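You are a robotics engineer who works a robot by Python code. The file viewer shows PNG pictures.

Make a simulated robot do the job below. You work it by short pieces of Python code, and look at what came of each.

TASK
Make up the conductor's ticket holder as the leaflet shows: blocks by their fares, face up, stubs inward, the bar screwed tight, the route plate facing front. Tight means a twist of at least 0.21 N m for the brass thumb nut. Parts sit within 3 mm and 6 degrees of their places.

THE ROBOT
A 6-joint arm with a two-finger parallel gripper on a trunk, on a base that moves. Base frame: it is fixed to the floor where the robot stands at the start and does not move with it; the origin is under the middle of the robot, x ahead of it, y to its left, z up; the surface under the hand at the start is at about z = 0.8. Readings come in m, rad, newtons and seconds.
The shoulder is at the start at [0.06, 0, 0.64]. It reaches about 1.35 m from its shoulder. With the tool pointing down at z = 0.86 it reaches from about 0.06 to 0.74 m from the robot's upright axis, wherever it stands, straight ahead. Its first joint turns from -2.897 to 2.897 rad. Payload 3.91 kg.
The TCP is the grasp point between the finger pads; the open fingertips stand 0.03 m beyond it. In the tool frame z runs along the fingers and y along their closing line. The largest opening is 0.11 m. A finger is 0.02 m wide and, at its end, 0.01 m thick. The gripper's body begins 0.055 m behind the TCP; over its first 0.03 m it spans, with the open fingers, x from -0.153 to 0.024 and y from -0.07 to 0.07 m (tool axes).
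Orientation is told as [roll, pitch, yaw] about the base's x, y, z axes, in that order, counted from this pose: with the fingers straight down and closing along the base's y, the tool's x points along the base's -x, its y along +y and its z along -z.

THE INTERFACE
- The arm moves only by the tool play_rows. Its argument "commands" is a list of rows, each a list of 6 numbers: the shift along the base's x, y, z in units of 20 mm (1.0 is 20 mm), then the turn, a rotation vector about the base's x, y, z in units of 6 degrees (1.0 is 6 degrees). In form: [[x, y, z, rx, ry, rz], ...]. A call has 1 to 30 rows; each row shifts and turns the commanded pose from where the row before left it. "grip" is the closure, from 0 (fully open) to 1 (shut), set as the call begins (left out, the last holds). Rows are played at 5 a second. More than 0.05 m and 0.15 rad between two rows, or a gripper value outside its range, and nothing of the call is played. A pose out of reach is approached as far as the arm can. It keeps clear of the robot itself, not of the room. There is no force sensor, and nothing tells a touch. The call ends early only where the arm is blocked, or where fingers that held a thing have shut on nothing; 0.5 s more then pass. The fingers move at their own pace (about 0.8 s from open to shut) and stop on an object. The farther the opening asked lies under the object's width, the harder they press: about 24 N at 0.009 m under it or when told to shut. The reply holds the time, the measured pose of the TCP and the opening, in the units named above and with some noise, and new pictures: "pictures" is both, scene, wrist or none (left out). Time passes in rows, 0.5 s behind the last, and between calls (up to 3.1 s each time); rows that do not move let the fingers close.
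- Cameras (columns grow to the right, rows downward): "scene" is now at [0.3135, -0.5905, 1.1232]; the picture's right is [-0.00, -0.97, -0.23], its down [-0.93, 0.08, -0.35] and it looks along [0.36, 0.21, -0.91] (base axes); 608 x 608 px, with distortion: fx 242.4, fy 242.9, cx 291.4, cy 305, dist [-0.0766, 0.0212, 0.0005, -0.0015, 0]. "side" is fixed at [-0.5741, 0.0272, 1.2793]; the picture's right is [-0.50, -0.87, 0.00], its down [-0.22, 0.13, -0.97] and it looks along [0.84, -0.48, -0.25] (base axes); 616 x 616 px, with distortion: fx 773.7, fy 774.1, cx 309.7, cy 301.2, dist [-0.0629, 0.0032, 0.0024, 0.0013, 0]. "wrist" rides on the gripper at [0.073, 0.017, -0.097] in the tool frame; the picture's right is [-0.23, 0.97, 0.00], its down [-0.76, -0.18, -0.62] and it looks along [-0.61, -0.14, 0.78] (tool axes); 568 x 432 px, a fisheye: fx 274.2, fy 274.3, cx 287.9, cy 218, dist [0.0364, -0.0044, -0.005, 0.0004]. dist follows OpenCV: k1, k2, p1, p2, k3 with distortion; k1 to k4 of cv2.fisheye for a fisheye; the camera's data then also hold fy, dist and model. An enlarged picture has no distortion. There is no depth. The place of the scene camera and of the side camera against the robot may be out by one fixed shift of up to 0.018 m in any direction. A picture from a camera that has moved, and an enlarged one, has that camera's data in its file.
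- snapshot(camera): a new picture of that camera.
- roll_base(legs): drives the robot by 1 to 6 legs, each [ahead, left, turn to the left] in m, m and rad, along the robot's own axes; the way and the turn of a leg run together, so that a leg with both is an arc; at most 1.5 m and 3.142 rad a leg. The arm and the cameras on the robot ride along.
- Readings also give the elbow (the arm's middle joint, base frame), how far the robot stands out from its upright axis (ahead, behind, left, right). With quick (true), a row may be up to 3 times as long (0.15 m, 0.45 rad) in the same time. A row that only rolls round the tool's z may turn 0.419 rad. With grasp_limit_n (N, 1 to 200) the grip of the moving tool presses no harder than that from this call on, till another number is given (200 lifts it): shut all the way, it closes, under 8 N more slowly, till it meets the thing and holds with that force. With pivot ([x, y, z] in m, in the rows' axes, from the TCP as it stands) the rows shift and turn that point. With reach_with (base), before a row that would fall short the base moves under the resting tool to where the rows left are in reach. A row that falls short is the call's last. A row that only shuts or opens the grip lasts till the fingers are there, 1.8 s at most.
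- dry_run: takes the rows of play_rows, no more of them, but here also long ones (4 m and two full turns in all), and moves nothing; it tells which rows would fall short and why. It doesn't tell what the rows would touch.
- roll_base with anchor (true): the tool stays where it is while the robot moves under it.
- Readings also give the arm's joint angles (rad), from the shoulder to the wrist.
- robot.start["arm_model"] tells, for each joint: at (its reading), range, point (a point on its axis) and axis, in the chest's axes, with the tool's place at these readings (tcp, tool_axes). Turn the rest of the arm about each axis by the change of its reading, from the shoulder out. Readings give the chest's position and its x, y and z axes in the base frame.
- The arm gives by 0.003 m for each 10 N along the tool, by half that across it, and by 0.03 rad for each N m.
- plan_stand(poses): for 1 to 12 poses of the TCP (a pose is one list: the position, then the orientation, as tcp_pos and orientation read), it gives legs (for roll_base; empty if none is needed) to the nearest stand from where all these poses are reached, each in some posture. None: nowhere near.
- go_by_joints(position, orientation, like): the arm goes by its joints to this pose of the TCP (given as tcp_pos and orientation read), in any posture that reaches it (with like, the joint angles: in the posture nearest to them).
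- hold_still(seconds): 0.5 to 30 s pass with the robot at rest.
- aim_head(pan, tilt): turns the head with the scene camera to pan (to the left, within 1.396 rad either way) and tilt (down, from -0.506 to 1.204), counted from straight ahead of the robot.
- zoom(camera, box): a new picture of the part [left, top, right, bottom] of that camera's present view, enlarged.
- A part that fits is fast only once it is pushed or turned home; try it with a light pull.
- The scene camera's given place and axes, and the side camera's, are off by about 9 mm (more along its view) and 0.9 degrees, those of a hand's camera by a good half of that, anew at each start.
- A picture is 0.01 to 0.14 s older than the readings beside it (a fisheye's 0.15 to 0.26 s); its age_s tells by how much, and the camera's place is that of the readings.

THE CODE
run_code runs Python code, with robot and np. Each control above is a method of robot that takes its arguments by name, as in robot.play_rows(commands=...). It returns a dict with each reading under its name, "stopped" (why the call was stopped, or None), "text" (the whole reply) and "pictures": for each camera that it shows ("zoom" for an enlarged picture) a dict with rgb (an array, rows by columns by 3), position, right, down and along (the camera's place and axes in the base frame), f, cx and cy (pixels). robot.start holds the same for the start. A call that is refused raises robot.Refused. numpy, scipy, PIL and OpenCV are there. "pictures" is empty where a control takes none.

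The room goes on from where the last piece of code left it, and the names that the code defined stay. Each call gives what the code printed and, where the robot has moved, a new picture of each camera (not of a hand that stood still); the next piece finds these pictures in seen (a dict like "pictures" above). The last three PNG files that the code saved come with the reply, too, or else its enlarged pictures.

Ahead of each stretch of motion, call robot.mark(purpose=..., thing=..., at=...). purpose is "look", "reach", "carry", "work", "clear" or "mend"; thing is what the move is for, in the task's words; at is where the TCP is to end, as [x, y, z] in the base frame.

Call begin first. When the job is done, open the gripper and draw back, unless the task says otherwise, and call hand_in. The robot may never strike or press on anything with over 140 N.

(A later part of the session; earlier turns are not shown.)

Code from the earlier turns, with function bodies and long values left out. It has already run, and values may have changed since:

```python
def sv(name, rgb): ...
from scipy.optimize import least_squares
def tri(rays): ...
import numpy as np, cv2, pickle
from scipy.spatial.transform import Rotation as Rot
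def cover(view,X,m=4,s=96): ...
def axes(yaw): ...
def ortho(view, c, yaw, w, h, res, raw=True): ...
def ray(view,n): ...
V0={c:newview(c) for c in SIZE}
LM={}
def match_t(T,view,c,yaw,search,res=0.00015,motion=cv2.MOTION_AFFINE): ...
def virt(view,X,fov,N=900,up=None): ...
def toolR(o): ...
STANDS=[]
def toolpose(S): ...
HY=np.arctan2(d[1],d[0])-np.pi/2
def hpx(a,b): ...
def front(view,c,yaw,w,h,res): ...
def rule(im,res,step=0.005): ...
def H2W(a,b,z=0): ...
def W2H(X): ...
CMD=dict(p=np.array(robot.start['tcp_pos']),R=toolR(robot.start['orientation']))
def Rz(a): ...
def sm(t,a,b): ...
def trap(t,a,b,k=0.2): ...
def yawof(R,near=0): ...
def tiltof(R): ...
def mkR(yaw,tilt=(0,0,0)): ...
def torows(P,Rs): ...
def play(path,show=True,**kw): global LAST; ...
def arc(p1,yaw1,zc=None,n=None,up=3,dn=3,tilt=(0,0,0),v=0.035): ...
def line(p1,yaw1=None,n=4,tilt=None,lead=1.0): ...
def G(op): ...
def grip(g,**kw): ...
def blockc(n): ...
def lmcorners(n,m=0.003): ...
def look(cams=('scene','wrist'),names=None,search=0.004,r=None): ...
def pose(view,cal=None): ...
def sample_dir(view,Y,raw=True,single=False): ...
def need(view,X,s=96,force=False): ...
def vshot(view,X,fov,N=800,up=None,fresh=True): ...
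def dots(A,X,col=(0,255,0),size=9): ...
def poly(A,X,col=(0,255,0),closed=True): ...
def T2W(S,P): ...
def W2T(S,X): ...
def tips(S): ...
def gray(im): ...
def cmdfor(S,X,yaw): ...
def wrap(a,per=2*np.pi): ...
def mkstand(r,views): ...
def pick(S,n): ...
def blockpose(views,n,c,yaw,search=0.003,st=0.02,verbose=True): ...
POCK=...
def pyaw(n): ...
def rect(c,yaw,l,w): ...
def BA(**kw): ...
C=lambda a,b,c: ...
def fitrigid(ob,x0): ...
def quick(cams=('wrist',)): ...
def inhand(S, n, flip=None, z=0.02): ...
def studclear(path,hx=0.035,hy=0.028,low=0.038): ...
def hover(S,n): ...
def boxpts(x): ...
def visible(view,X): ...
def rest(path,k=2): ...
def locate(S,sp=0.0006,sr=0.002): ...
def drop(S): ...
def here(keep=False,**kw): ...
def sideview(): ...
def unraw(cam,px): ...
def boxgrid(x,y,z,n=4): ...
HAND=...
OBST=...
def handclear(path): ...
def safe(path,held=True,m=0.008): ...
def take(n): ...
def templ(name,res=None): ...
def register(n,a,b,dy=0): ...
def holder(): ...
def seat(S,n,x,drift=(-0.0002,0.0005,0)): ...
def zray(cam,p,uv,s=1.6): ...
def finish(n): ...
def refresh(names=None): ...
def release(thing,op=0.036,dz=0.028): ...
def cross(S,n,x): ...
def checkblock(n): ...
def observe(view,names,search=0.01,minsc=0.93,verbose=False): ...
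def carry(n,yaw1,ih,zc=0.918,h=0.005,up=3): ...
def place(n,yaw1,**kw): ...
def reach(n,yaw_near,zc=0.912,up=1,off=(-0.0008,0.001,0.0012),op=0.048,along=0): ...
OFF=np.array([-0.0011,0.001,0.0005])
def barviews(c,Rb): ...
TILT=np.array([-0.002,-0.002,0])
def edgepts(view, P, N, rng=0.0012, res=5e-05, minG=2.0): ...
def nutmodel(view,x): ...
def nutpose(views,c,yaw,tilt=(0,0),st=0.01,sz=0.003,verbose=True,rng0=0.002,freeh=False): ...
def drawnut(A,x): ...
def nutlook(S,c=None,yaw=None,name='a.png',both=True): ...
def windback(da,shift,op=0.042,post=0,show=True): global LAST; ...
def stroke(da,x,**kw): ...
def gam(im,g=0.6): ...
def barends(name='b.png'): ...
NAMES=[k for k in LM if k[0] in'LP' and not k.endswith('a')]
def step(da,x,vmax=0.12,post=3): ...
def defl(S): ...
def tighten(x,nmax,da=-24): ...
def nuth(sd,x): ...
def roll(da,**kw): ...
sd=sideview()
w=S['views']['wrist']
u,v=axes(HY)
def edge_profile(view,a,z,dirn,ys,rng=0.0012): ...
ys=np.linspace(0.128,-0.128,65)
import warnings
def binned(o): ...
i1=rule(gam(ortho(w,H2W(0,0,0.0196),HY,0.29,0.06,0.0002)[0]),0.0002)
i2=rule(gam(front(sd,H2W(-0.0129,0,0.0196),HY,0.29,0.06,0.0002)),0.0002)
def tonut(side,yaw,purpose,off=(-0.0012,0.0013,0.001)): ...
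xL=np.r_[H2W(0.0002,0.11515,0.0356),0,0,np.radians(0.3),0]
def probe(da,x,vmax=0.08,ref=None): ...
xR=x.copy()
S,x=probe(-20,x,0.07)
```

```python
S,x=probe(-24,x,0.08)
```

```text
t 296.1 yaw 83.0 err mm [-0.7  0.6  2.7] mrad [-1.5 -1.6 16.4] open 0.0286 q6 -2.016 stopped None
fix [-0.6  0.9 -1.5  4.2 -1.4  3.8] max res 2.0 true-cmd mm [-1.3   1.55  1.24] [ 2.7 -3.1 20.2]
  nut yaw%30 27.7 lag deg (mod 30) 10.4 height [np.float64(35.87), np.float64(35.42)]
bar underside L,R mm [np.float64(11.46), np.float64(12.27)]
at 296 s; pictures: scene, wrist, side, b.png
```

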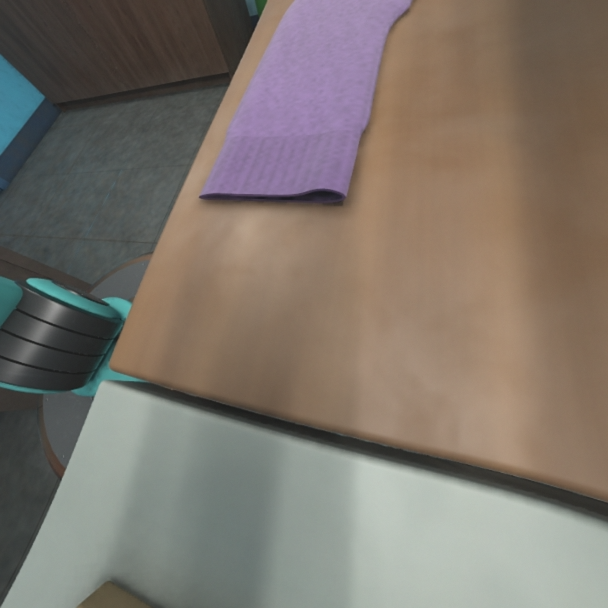

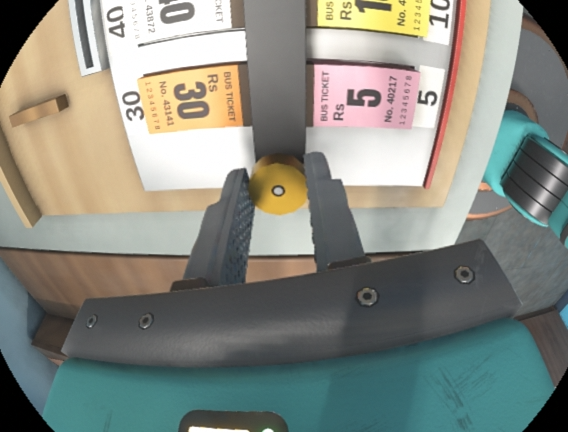

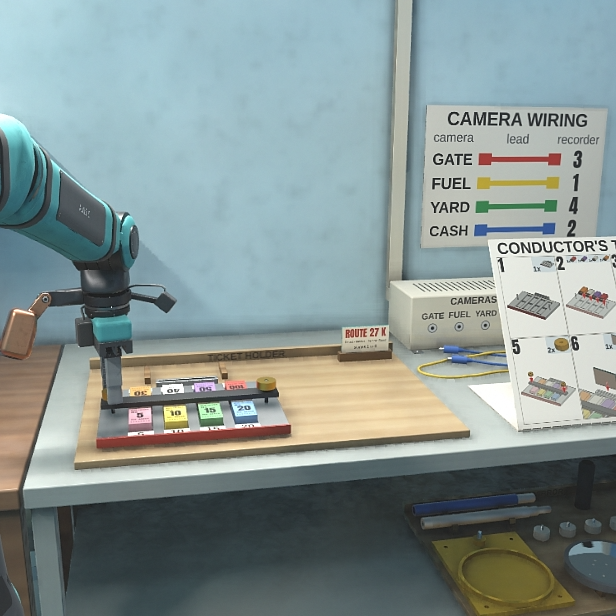

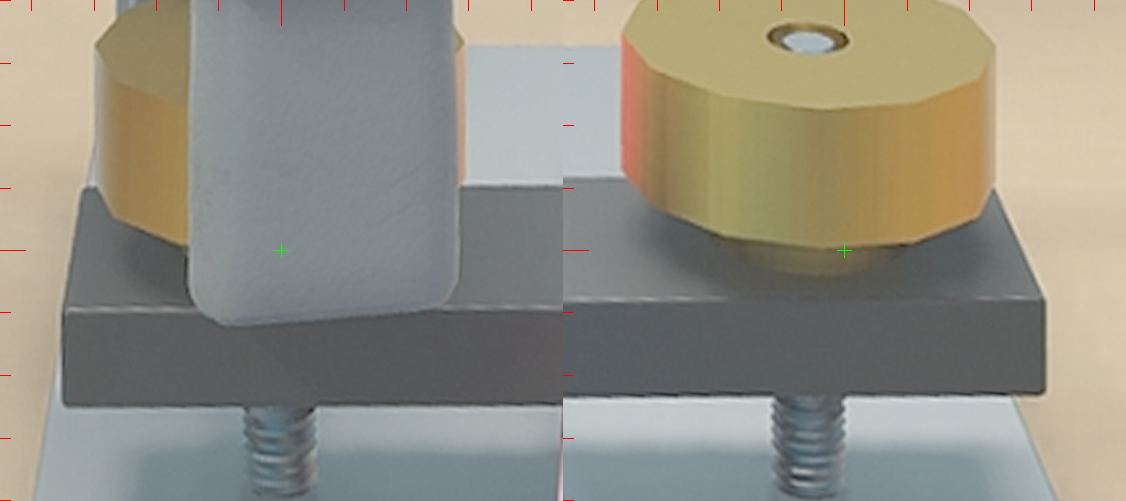

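```python
sd=sideview(); w=S['views']['wrist']
cover(sd,[H2W(0.08,0.11,0.02),H2W(-0.08,-0.11,0.005),H2W(-0.08,0.11,0.0),H2W(0.08,-0.11,0.02)],s=96)
for n in ['30','5','40','10','50','15','100','20']:
    c=H2W(*POCK[n],0.0113)
    try:
        if n in('30','5','40','10'):
            need(w,rect(c,HY,0.074,0.036)); blockpose([w,sd],n,c,pyaw(n))
        for k in 'ab':
            L=LM[f'P{n}{k}']; m=match_t(L['T'],sd,L['X'],L['yaw'],0.003)
            if m and m[1]>0.9: print('   side',n,k,np.round((W2H(m[0])-W2H(L['X']))*1000,2),np.round(W2H(m[0])*1000,2))
    except Exception as e: print(n,'failed',e)
sv('a.png',gam(ortho(w,H2W(0,0.06,0.0113),HY,0.14,0.19,0.00018)[0],0.8))
ims=[gam(front(sd,H2W(-0.0129,b,0.0115),HY,0.11,0.03,0.00008),0.5) for b in(0.05,-0.05)]
sv('b.png',np.vstack(ims))
```

```text
block 30 patches 14 rms 5.78 in holder mm [37.59 74.57 11.24] tilt deg [-0.03  0.06] yaw-HY -179.69
   side 30 b [-0.    0.65  0.  ] [61.92 75.32 11.3 ]
block 5 patches 18 rms 5.93 in holder mm [-37.32  75.7   11.3 ] tilt deg [-0.01  0.05] yaw-HY 0.46
   side 5 a [0.12 0.73 0.  ] [-26.59  76.26  11.3 ]
   side 5 b [0.19 0.76 0.  ] [-61.47  76.11  11.3 ]
block 40 patches 11 rms 5.46 in holder mm [38.97 24.58 11.39] tilt deg [ 0.06 -0.24] yaw-HY -179.89
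   side 40 b [-0.04  0.47  0.  ] [63.4  25.25 11.3 ]
block 10 patches 13 rms 5.66 in holder mm [-38.54  25.8   11.31] tilt deg [-0.01  0.02] yaw-HY -0.13
   side 10 a [0.01 0.65 0.  ] [-27.86  25.81  11.3 ]
   side 10 b [0.   0.69 0.  ] [-62.8   25.87  11.3 ]
   side 50 b [0.21 0.62 0.  ] [ 61.97 -24.51  11.3 ]
   side 15 a [0.28 0.67 0.  ] [-26.35 -24.46  11.3 ]
   side 15 b [0.28 0.71 0.  ] [-61.3  -24.53  11.3 ]
   side 100 b [0.32 0.61 0.  ] [ 61.98 -73.73  11.3 ]
   side 20 a [0.3  0.74 0.  ] [-26.39 -74.12  11.3 ]
   side 20 b [0.31 0.76 0.  ] [-61.34 -74.16  11.3 ]
at 296 s; pictures: a.png, b.png
```

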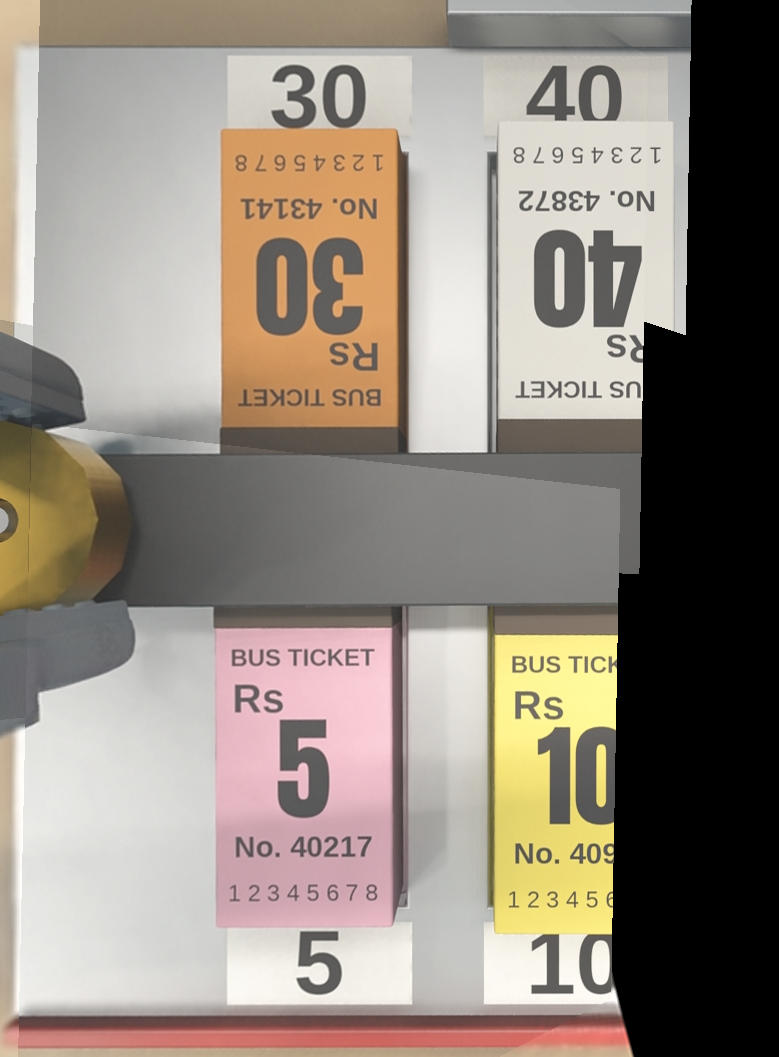

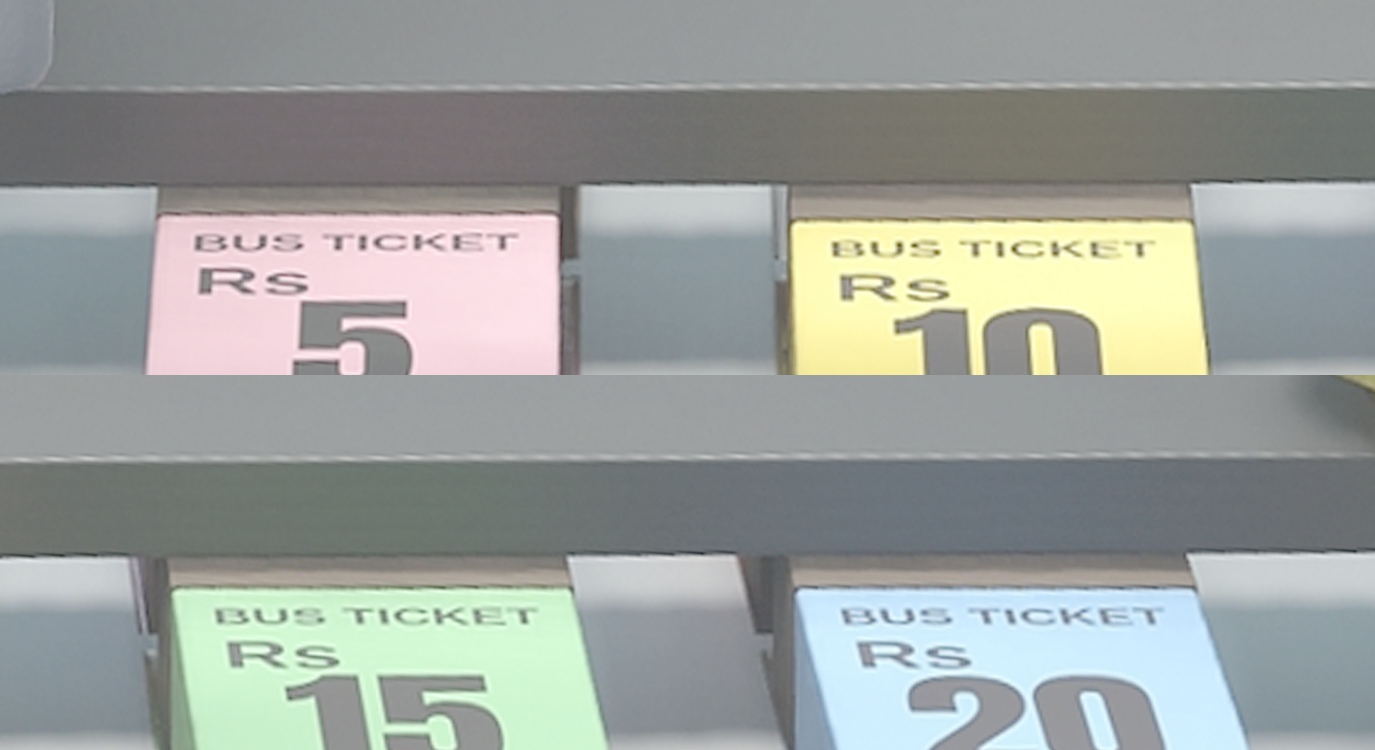

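```python
xL[5]=x[5]; xL[2]-=0.0001
release('the left brass thumb nut',op=0.042,dz=0.026)
S=tonut('R',np.radians(105),'reach',off=(-0.0012,0.0012,0.0015)); x=nutlook(S,c=xR[:3],yaw=xR[5],both=False)
PIV=W2T(S,x[:3])*[1,1,0]
robot.mark(purpose='work',thing='the right brass thumb nut',at=[float(a) for a in H2W(0,-0.115,0.053)])
grip(1.0)
S,x=probe(-245,x,0.22)
S,x=probe(-24,x,0.07)
```

```text
t 298.0 tcp [0.4819, -0.259, 0.9027] err mm [-1.2  1.3  0.7] mrad [ 0.5 -1.8  7.4] open 0.0417 q6 -2.007 stopped None
t 301.2 tcp [0.4112, -0.4778, 0.8748] err mm [-1.   0.3 -0.7] mrad [-1.3 -1.   8.4] open 0.0417 q6 -2.782 stopped None
fix [-0.7 -0.1  0.5  0.1  0.4  1.8] max res 0.8 true-cmd mm [-1.73  0.18 -0.22] [-1.3 -0.6 10.2]
nut pts 68 inl 68 top in holder mm [  -0.18 -114.99   36.34] tilt deg [ 0.01 -0.01] yaw%30 22.13 dh 0.0
  in tool mm [-0.91 -0.39 14.74] yaw in tool 6.54
t 302.0 tcp [0.4117, -0.4782, 0.8748] err mm [-0.5 -0.1 -0.7] mrad [-0.4 -0.7  8.4] open 0.0273 q6 -2.78 stopped None
t 307.3 yaw -140.0 err mm [0.9 1.6 1.3] mrad [ 2.9  4.1 13.5] open 0.0288 q6 1.497 stopped None
fix [-1.7 -0.3 -1.5 -0.8  0.2  0.4] max res 0.4 true-cmd mm [-0.8   1.31 -0.18] [ 2.1  4.3 13.8]
  nut yaw%30 20.0 lag deg (mod 30) 2.9 height [np.float64(35.45), np.float64(35.83)]
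bar underside L,R mm [np.float64(11.58), np.float64(11.72)]
t 309.6 yaw -164.0 err mm [1.  1.6 1.7] mrad [-0.9  1.2 19.3] open 0.0285 q6 1.911 stopped None
fix [-1.6 -0.5 -1.5 -1.9  0.   1.1] max res 0.2 true-cmd mm [-0.58  1.07  0.18] [-2.8  1.2 20.4]
  nut yaw%30 20.1 lag deg (mod 30) 24.1 height [np.float64(35.48), np.float64(35.68)]
bar underside L,R mm [np.float64(11.58), np.float64(11.72)]
at 310 s; pictures: scene, wrist, side, a.png, b.png
```

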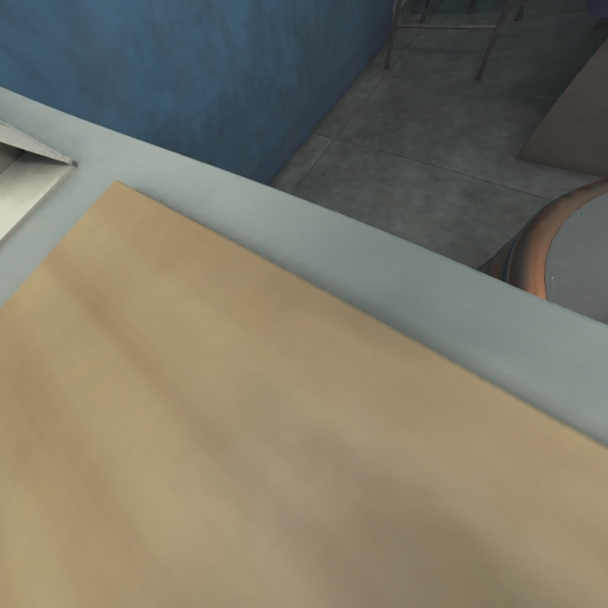

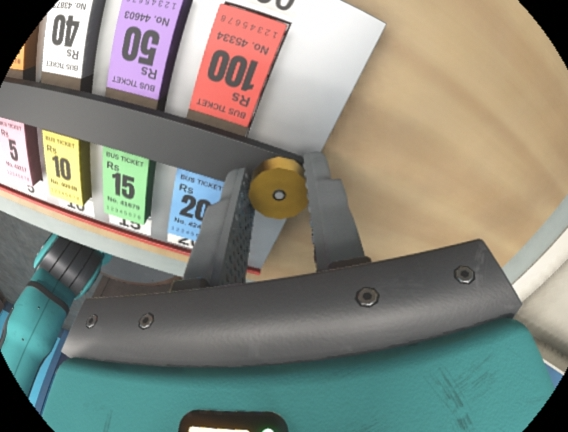

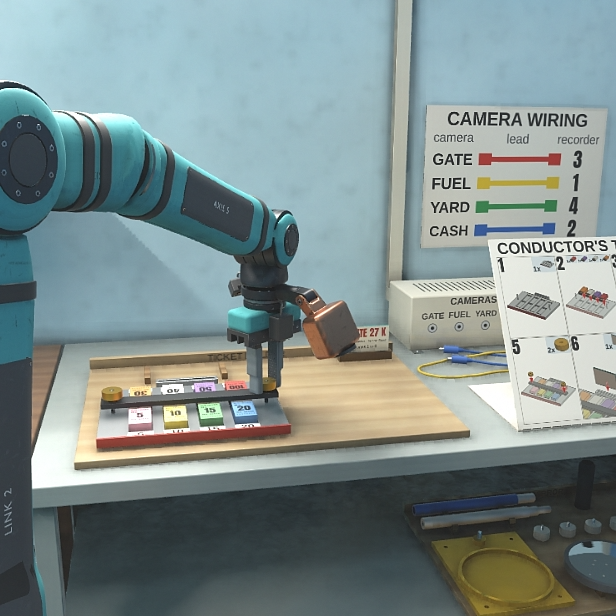

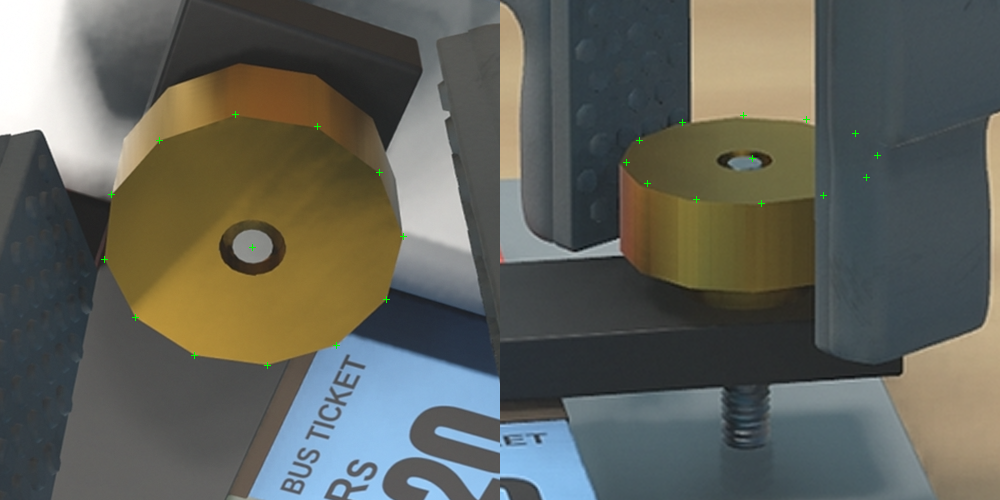

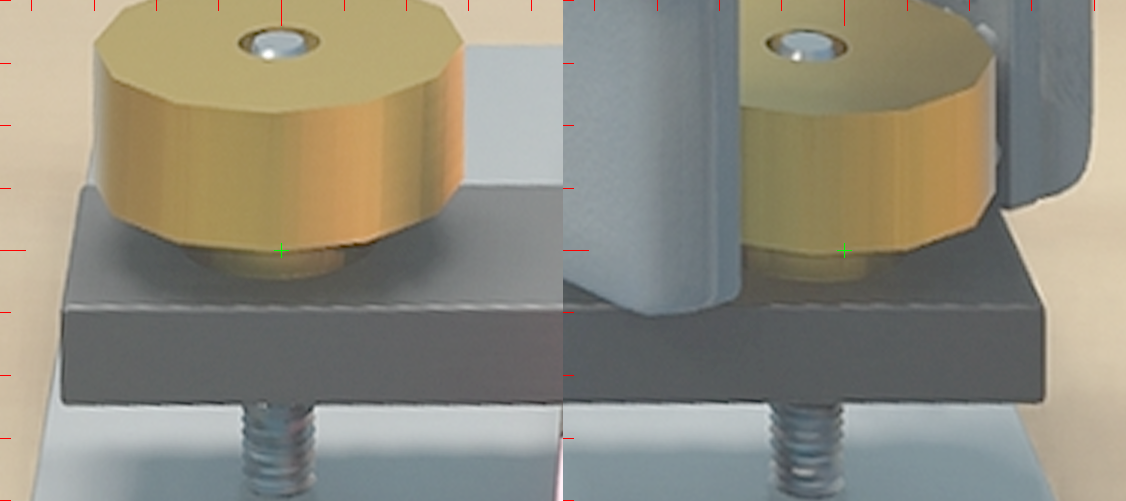

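```python
release('the right brass thumb nut',op=0.042,dz=0.026)
sd=sideview()
pc=H2W(0.206,-0.331,0.05)
for i,s in enumerate(STANDS): print(i,np.round(W2H(s['p']),3),round(np.degrees(yawof(s['R']))),end=' | ')
need(sd,[pc+[0,0.06,0.01],pc-[0,0.06,0.07]])
A=virt(V0['scene'],pc-[0,0,0.025],0.125,900); B=virt(sd,pc-[0,0,0.025],0.125,900)
sv('a.png',np.hstack([A[0],B[0]]))
sc_=H2W(0.102,0,0.011)
S30=[s for s in STANDS if np.linalg.norm(W2H(s['p'])[:2]-POCK['30'])<0.005][0]
sv('b.png',np.vstack([rule(ortho(vw,sc_,HY,0.12,0.03,0.0001)[0],0.0001) for vw in(V0['scene'],V0['side'],S30['views']['wrist'])]))
```

```text
t 311.6 tcp [0.4138, -0.4756, 0.902] err mm [0.4 1.7 0.5] mrad [ 0.7  2.7 11.3] open 0.0424 q6 1.922 stopped None
0 [-0.195 -0.322  0.27 ] 0 | 1 [ 0.025 -0.197  0.065] -26 | 2 [ 0.03  -0.195  0.027] -26 | 3 [ 0.034 -0.143  0.102] -103 | 4 [ 0.031 -0.17   0.031] -79 | 5 [ 0.038 -0.075  0.043] 162 | 6 [ 0.038 -0.075  0.043] 162 | 7 [-0.069 -0.27   0.025] 167 | 8 [ 0.038 -0.026  0.042] -18 | 9 [ 0.131 -0.196  0.022] -14 | 10 [0.038 0.025 0.04 ] -18 | 11 [ 0.045 -0.274  0.025] -37 | 12 [0.038 0.075 0.042] 162 | 13 [ 0.03  -0.346  0.023] 169 | 14 [-0.038 -0.074  0.041] 162 | 15 [0.186 0.106 0.023] -115 | 16 [-0.037 -0.025  0.041] 162 | 17 [ 0.132 -0.346  0.023] 156 | 18 [-0.035  0.026  0.041] 162 | 19 [-0.063 -0.353  0.023] 122 | 20 [ 0.201 -0.145  0.023] 74 | 21 [0.    0.001 0.07 ] 72 | 22 [0.187 0.014 0.021] 111 | 23 [-0.002  0.115  0.075] 134 |
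at 312 s; pictures: scene, wrist, side, a.png, b.png
```

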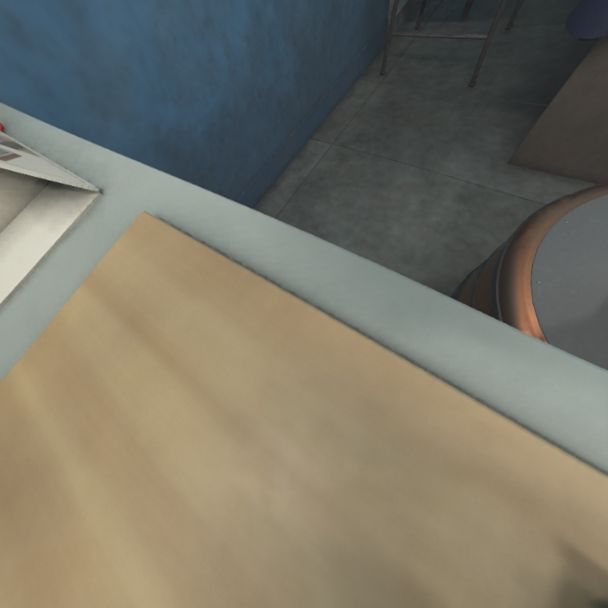

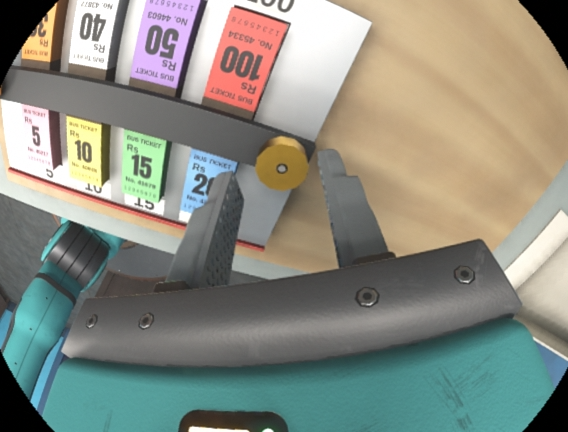

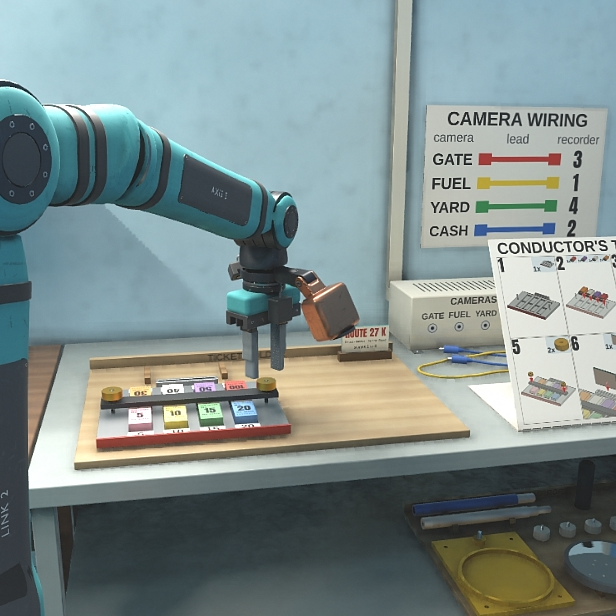

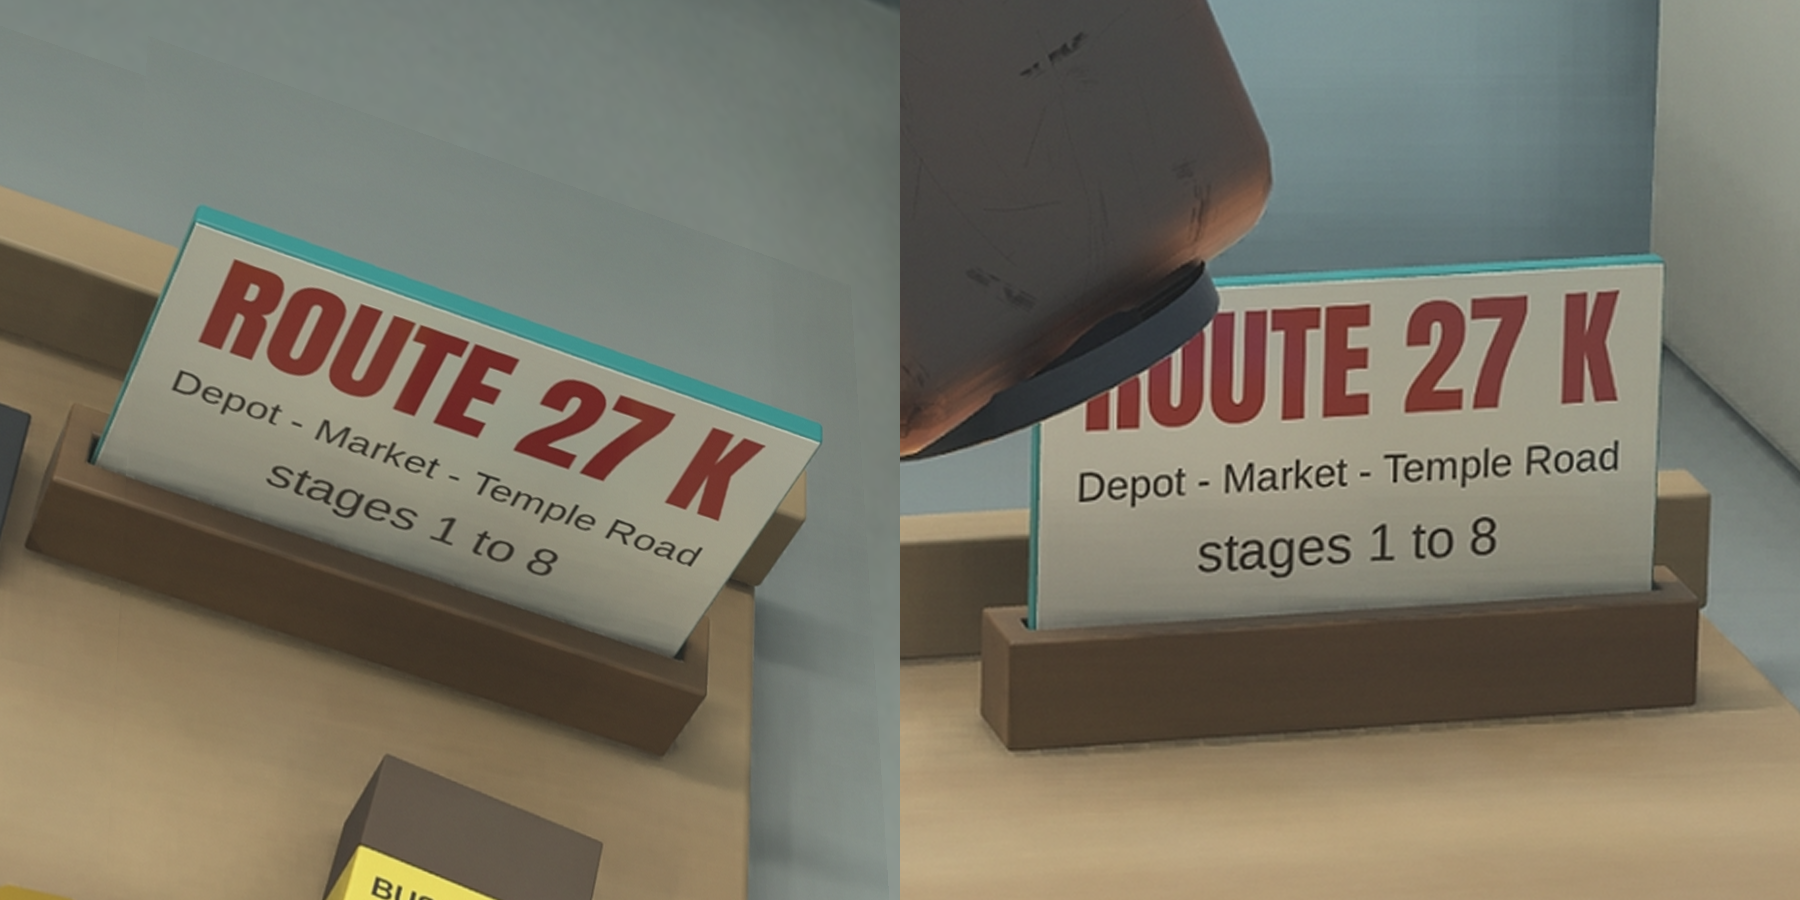

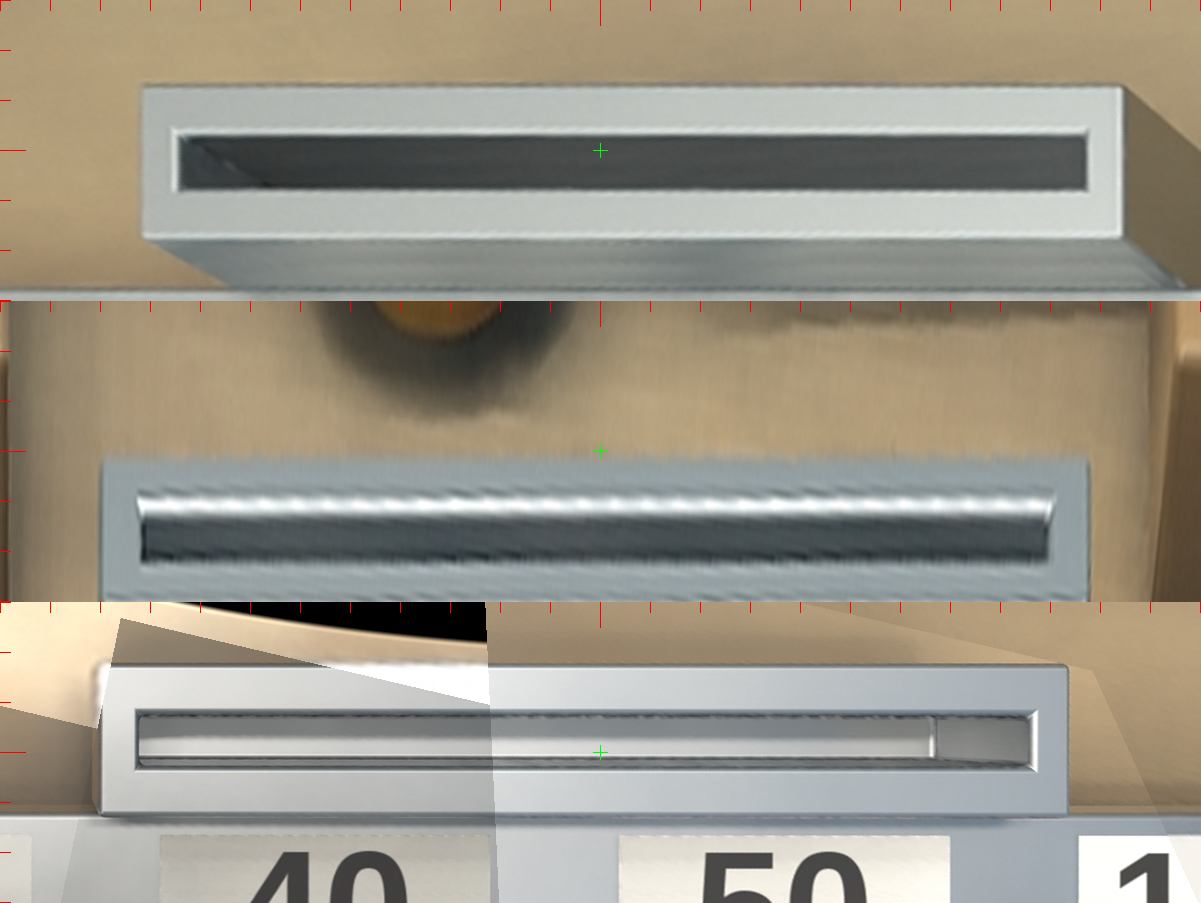

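```python
import inspect
sd=sideview()
Xp=H2W(0.207,-0.331,0.02)
A=virt(V0['scene'],Xp,0.13,900,up=[0,0,1])
B=virt(V0['side'],Xp,0.13,900,up=[0,0,1])
sv('a.png',np.hstack([A[0],B[0]]))
print(V0.keys(), V0['side'].keys())
r=robot.snapshot(camera='side'); sv('s.png',r['pictures']['side']['rgb'])
r2=robot.snapshot(camera='scene'); sv('sc.png',r2['pictures']['scene']['rgb'])
print(r2['text'])
```

```text
dict_keys(['scene', 'wrist', 'side']) dict_keys(['cam', 'R', 't', 'raw', 'tiles', 'stand'])
taken
at 312 s; pictures: a.png, s.png, sc.png
```

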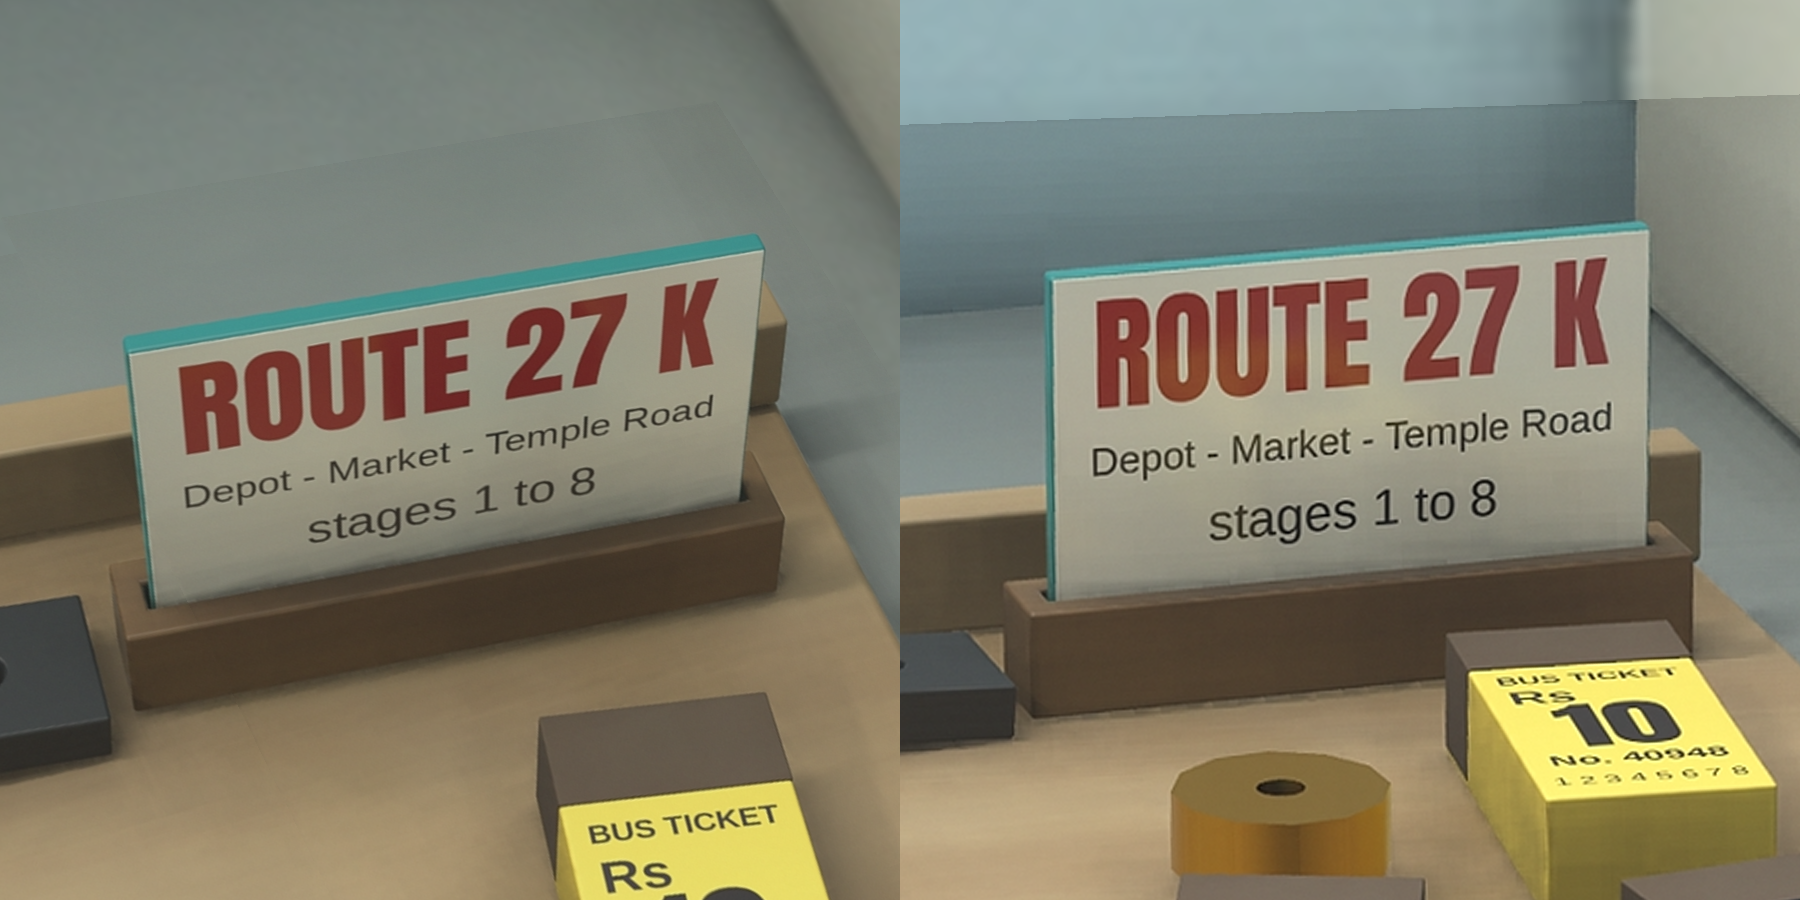

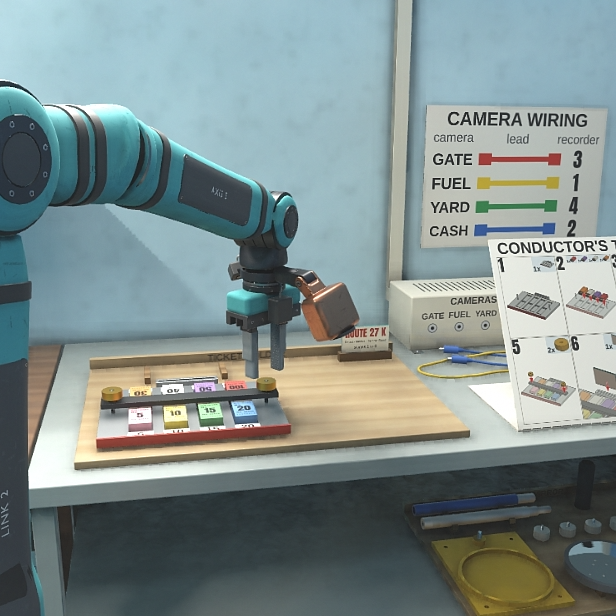

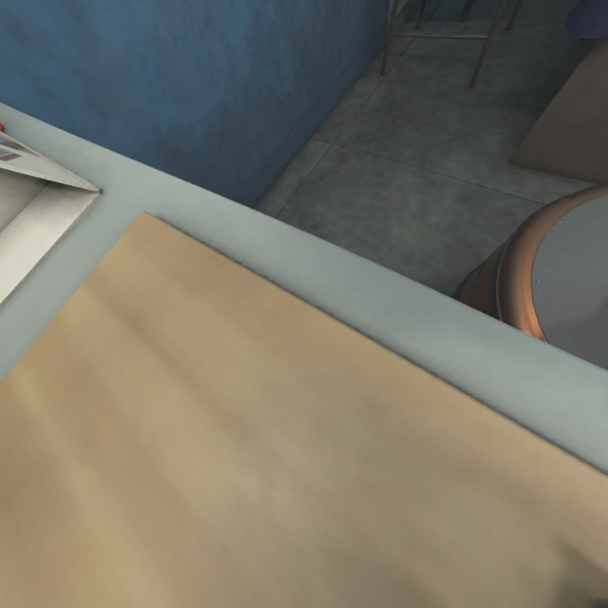

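```python
pk={'FTL':((129,353),(153,280)),'FTR':((765,249),(749,230)),'BTL':((124,339),(146,272)),'BTR':((759,234),(742,221)),
    'sFTL':((127,643),(131,616)),'sFTR':((784,516),(793,559)),'sFBL':((136,710),(133,717)),'sBTL':((109,564),(104,582))}
for k,(a,b) in pk.items():
    X,e=tri([ray(V0['scene'],A[1](*a)),ray(V0['side'],B[1](*b))]); print(k,np.round(W2H(X)*1000,1),np.round(np.array(e)*1000,2))
for k in ['scene','side']: print(k,np.round(W2H(pose(V0[k])[1]),3))
def plmodel(x):
    # x: a,b,z of the top centre (holder frame), yaw, lean(about b), roll(about a), half w, thickness
    Rb=Rot.from_euler('xyz',[x[5],x[4],x[3]]).as_matrix()
    def P(q): 
        q=np.atleast_2d(q); h=x[:3]+q@Rb.T; return np.array([H2W(*k) for k in h])
    return P
def res(x):
    P=plmodel(x); w,t=x[6],x[7]; out=[]
    q={'FTL':(-t/2,w,0),'FTR':(-t/2,-w,0),'BTL':(t/2,w,0),'BTR':(t/2,-w,0)}
    for k,v in q.items():
        out+=list(A[2](P(v)[0])-pk[k][0])+list(B[2](P(v)[0])-pk[k][1])
    for V,s,px in [(A,1,(156,607)),(A,-1,(740,501)),(B,1,(156,600)),(B,-1,(746,546))]:
        p0=V[2](P((-t/2,s*w,0))[0]); p1=V[2](P((-t/2,s*w,-0.05))[0]); d=(p1-p0)/np.linalg.norm(p1-p0); e=np.array(px)-p0; out.append(d[0]*e[1]-d[1]*e[0])
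    return np.array(out)
s=least_squares(res,[0.208,-0.331,0.05,0,0,0,0.045,0.004],x_scale=1e-3); print(np.round(s.x*1000,2),np.round(s.fun,1)); PLX=s.x
```

```text
FTL [ 204.6 -286.2   50.1] [0.01 0.01]
FTR [ 204.4 -375.5   50.1] [0.15 0.15]
BTL [ 207.1 -285.9   50.6] [0.06 0.06]
BTR [ 207.1 -375.4   50.8] [0.24 0.24]
sFTL [ 197.5 -280.8    2.5] [0.1 0.1]
sFTR [ 200.3 -381.2    0.8] [0.07 0.07]
sFBL [ 198.6 -281.1  -13.1] [0.01 0.01]
sBTL [ 213.9 -281.     2.5] [0.04 0.04]
scene [-0.07  -0.26   0.285]
side [-1.099  0.058  0.452]
[ 205.76 -330.75   50.42   -1.97   -6.27   -1.7    44.64    3.33] [-0.5  0.9 -0.3 -0.6 -0.4  0.   1.4 -1.7  0.4 -1.   0.7  0.8 -2.3  0.5  1.2  1.  -0.1 -1.1 -0.2  1.2]
at 312 s; pictures: none, as the robot has not moved
```

```python
print(HAND.shape,HAND.min(0),HAND.max(0))
hd=HAND[HAND[:,0]<-0.1]; print(hd.min(0),hd.max(0))
print(CMD, OFF, TILT, np.degrees(HY))
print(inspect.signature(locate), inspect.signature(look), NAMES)
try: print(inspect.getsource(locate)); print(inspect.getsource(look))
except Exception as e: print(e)
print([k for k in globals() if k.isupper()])
OB0=dict(OBST); OBST.pop('plate')
yawP=HY-np.pi/2
p=arc(H2W(0.2058,-0.3308,0.0504+0.03+0.012),yawP,zc=0.935,tilt=TILT)
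print(len(p[0]),handclear(p),studclear(p,0.011,0.038,0.03)); print(np.round(np.array([W2H(k) for k in p[0]]),3))
q=(np.array([H2W(0.2058,-0.3308,0.0504+0.004)]),[mkR(yawP)],yawP); print(handclear(q))
```

```text
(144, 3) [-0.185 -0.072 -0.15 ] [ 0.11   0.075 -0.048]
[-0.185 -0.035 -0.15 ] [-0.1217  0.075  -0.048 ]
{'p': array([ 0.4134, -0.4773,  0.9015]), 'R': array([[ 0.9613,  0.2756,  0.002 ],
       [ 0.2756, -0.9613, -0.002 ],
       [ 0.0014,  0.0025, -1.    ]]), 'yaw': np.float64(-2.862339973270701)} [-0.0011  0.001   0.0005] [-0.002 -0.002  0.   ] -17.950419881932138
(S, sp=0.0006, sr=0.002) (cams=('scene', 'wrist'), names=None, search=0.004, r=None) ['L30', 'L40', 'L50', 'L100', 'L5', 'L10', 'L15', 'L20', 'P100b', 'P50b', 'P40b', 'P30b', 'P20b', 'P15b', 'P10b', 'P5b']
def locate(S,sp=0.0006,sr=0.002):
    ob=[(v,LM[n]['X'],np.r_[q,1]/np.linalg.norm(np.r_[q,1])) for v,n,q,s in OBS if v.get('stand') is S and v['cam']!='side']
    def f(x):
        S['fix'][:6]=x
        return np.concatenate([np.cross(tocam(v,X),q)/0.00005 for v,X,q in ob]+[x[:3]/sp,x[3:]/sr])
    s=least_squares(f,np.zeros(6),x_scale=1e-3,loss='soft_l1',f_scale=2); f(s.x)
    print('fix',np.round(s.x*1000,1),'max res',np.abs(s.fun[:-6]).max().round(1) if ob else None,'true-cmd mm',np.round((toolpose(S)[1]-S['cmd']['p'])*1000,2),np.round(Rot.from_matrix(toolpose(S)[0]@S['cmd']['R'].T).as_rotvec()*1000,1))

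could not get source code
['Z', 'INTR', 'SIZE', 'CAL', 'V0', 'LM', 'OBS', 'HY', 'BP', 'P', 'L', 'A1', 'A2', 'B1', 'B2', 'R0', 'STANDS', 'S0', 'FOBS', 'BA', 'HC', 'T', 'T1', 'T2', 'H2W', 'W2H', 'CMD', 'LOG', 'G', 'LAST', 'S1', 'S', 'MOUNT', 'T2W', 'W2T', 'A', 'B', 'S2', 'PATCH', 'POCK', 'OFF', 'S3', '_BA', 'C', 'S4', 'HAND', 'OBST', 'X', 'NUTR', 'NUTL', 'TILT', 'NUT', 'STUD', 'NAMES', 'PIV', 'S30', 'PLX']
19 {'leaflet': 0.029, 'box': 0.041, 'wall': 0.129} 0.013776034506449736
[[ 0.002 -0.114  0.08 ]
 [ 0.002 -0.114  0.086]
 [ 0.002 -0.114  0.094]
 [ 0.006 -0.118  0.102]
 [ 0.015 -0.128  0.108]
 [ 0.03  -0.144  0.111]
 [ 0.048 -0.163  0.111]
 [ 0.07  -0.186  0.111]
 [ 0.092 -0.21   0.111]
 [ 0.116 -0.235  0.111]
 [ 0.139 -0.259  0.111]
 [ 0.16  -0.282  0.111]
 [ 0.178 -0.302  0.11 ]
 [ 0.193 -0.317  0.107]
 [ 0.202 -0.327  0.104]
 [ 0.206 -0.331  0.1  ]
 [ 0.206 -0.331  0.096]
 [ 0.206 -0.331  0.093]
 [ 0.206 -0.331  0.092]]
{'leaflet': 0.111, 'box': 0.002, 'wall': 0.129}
at 312 s; pictures: none, as the robot has not moved
```

```python
ua,ub=axes(HY); ua=np.array(ua,float); ub=np.array(ub,float)
TP=(Rot.from_rotvec(TILT)*Rot.from_rotvec(-ua*np.radians(8))).as_rotvec()
yawP=HY-np.pi/2-0.002
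Rp=mkR(yawP,TP); print(np.round(Rp,3))
gp=H2W(0.2058,-0.3282,0.0504+0.007)
print('grasp',handclear((np.array([gp]),[Rp],yawP)))
hv=gp+[0,0,0.034]
p=arc(hv-OFF,yawP,zc=0.938,tilt=TP)
print(len(p[0]),handclear(p),studclear(p,0.011,0.038,0.03))
print(np.round(np.array([np.r_[W2H(k+R[:,2]*0.03)] for k,R in zip(p[0],p[1])]),3))
print(robot.dry_run(commands=torows(*p[:2]))['text'])
```

```text
[[ 0.307  0.951 -0.041]
 [ 0.941 -0.31  -0.134]
 [-0.14   0.003 -0.99 ]]
grasp {'leaflet': 0.11, 'box': 0.022, 'wall': 0.13}
19 {'leaflet': 0.035, 'box': 0.056, 'wall': 0.128} 0.013998255839783674
[[ 0.003 -0.114  0.05 ]
 [ 0.003 -0.114  0.057]
 [ 0.003 -0.114  0.066]
 [ 0.006 -0.118  0.074]
 [ 0.016 -0.128  0.081]
 [ 0.03  -0.144  0.084]
 [ 0.049 -0.164  0.084]
 [ 0.07  -0.187  0.084]
 [ 0.093 -0.211  0.084]
 [ 0.117 -0.236  0.084]
 [ 0.14  -0.261  0.084]
 [ 0.161 -0.283  0.084]
 [ 0.18  -0.303  0.083]
 [ 0.194 -0.319  0.08 ]
 [ 0.204 -0.329  0.075]
 [ 0.207 -0.333  0.07 ]
 [ 0.207 -0.333  0.066]
 [ 0.207 -0.333  0.062]
 [ 0.207 -0.333  0.061]]
every row is in reach
at 312 s; pictures: scene, wrist, side
```

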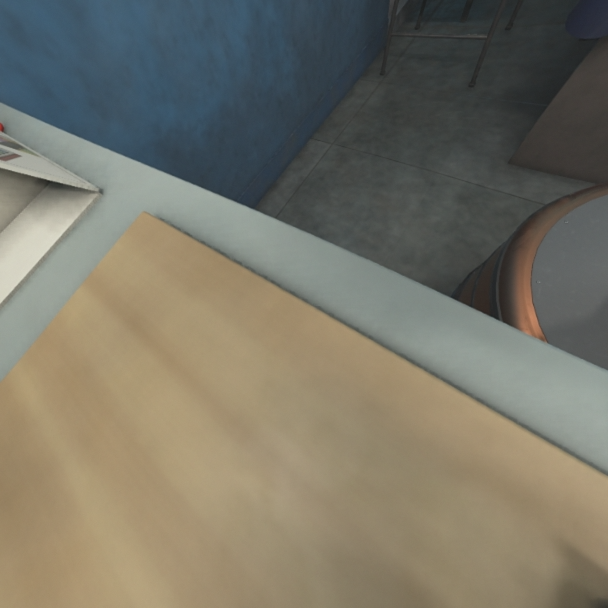

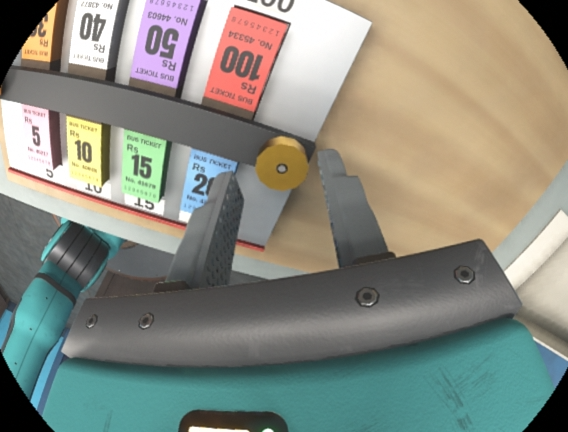

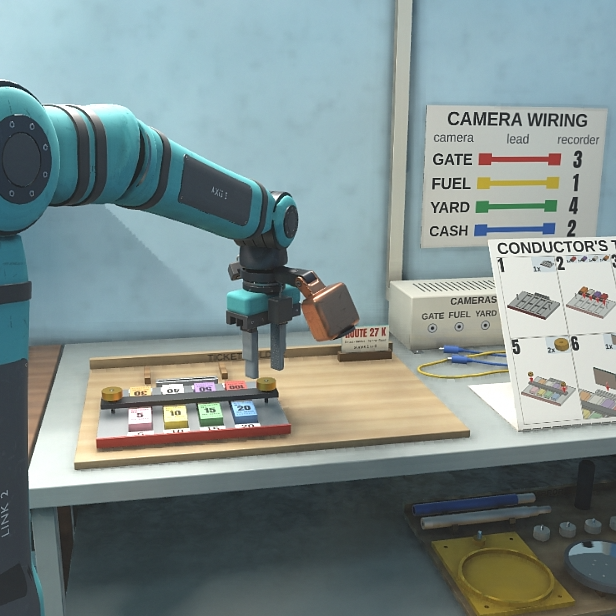

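```python
TP=(Rot.from_rotvec(TILT)*Rot.from_rotvec(-ua*np.radians(9))).as_rotvec(); Rp=mkR(yawP,TP)
gp=H2W(0.2058,-0.3279,0.0504+0.007); hv=gp+[0,0,0.034]
p=rest(arc(hv-OFF,yawP,zc=0.936,tilt=TP),2); print(handclear(p))
robot.mark(purpose='reach',thing='route plate',at=[float(k) for k in gp])
play(p,grip=G(0.032))
S=look(cams=('wrist',),names=[]); print(S.keys())
SP1=S
vw=S['wrist'] if 'wrist' in S else None
print([k for k in S])
```

```text
{'leaflet': 0.036, 'box': 0.058, 'wall': 0.128}
t 315.8 tcp [0.5424, -0.7432, 0.9158] err mm [0.3 0.8 0.7] mrad [ 2.9 -2.1  9.7] open 0.0322 q6 0.934 stopped None
dict_keys(['p', 'R', 'views', 'open', 'fix', 'q', 'cmd'])
['p', 'R', 'views', 'open', 'fix', 'q', 'cmd']
at 316 s; pictures: scene, wrist, side
```

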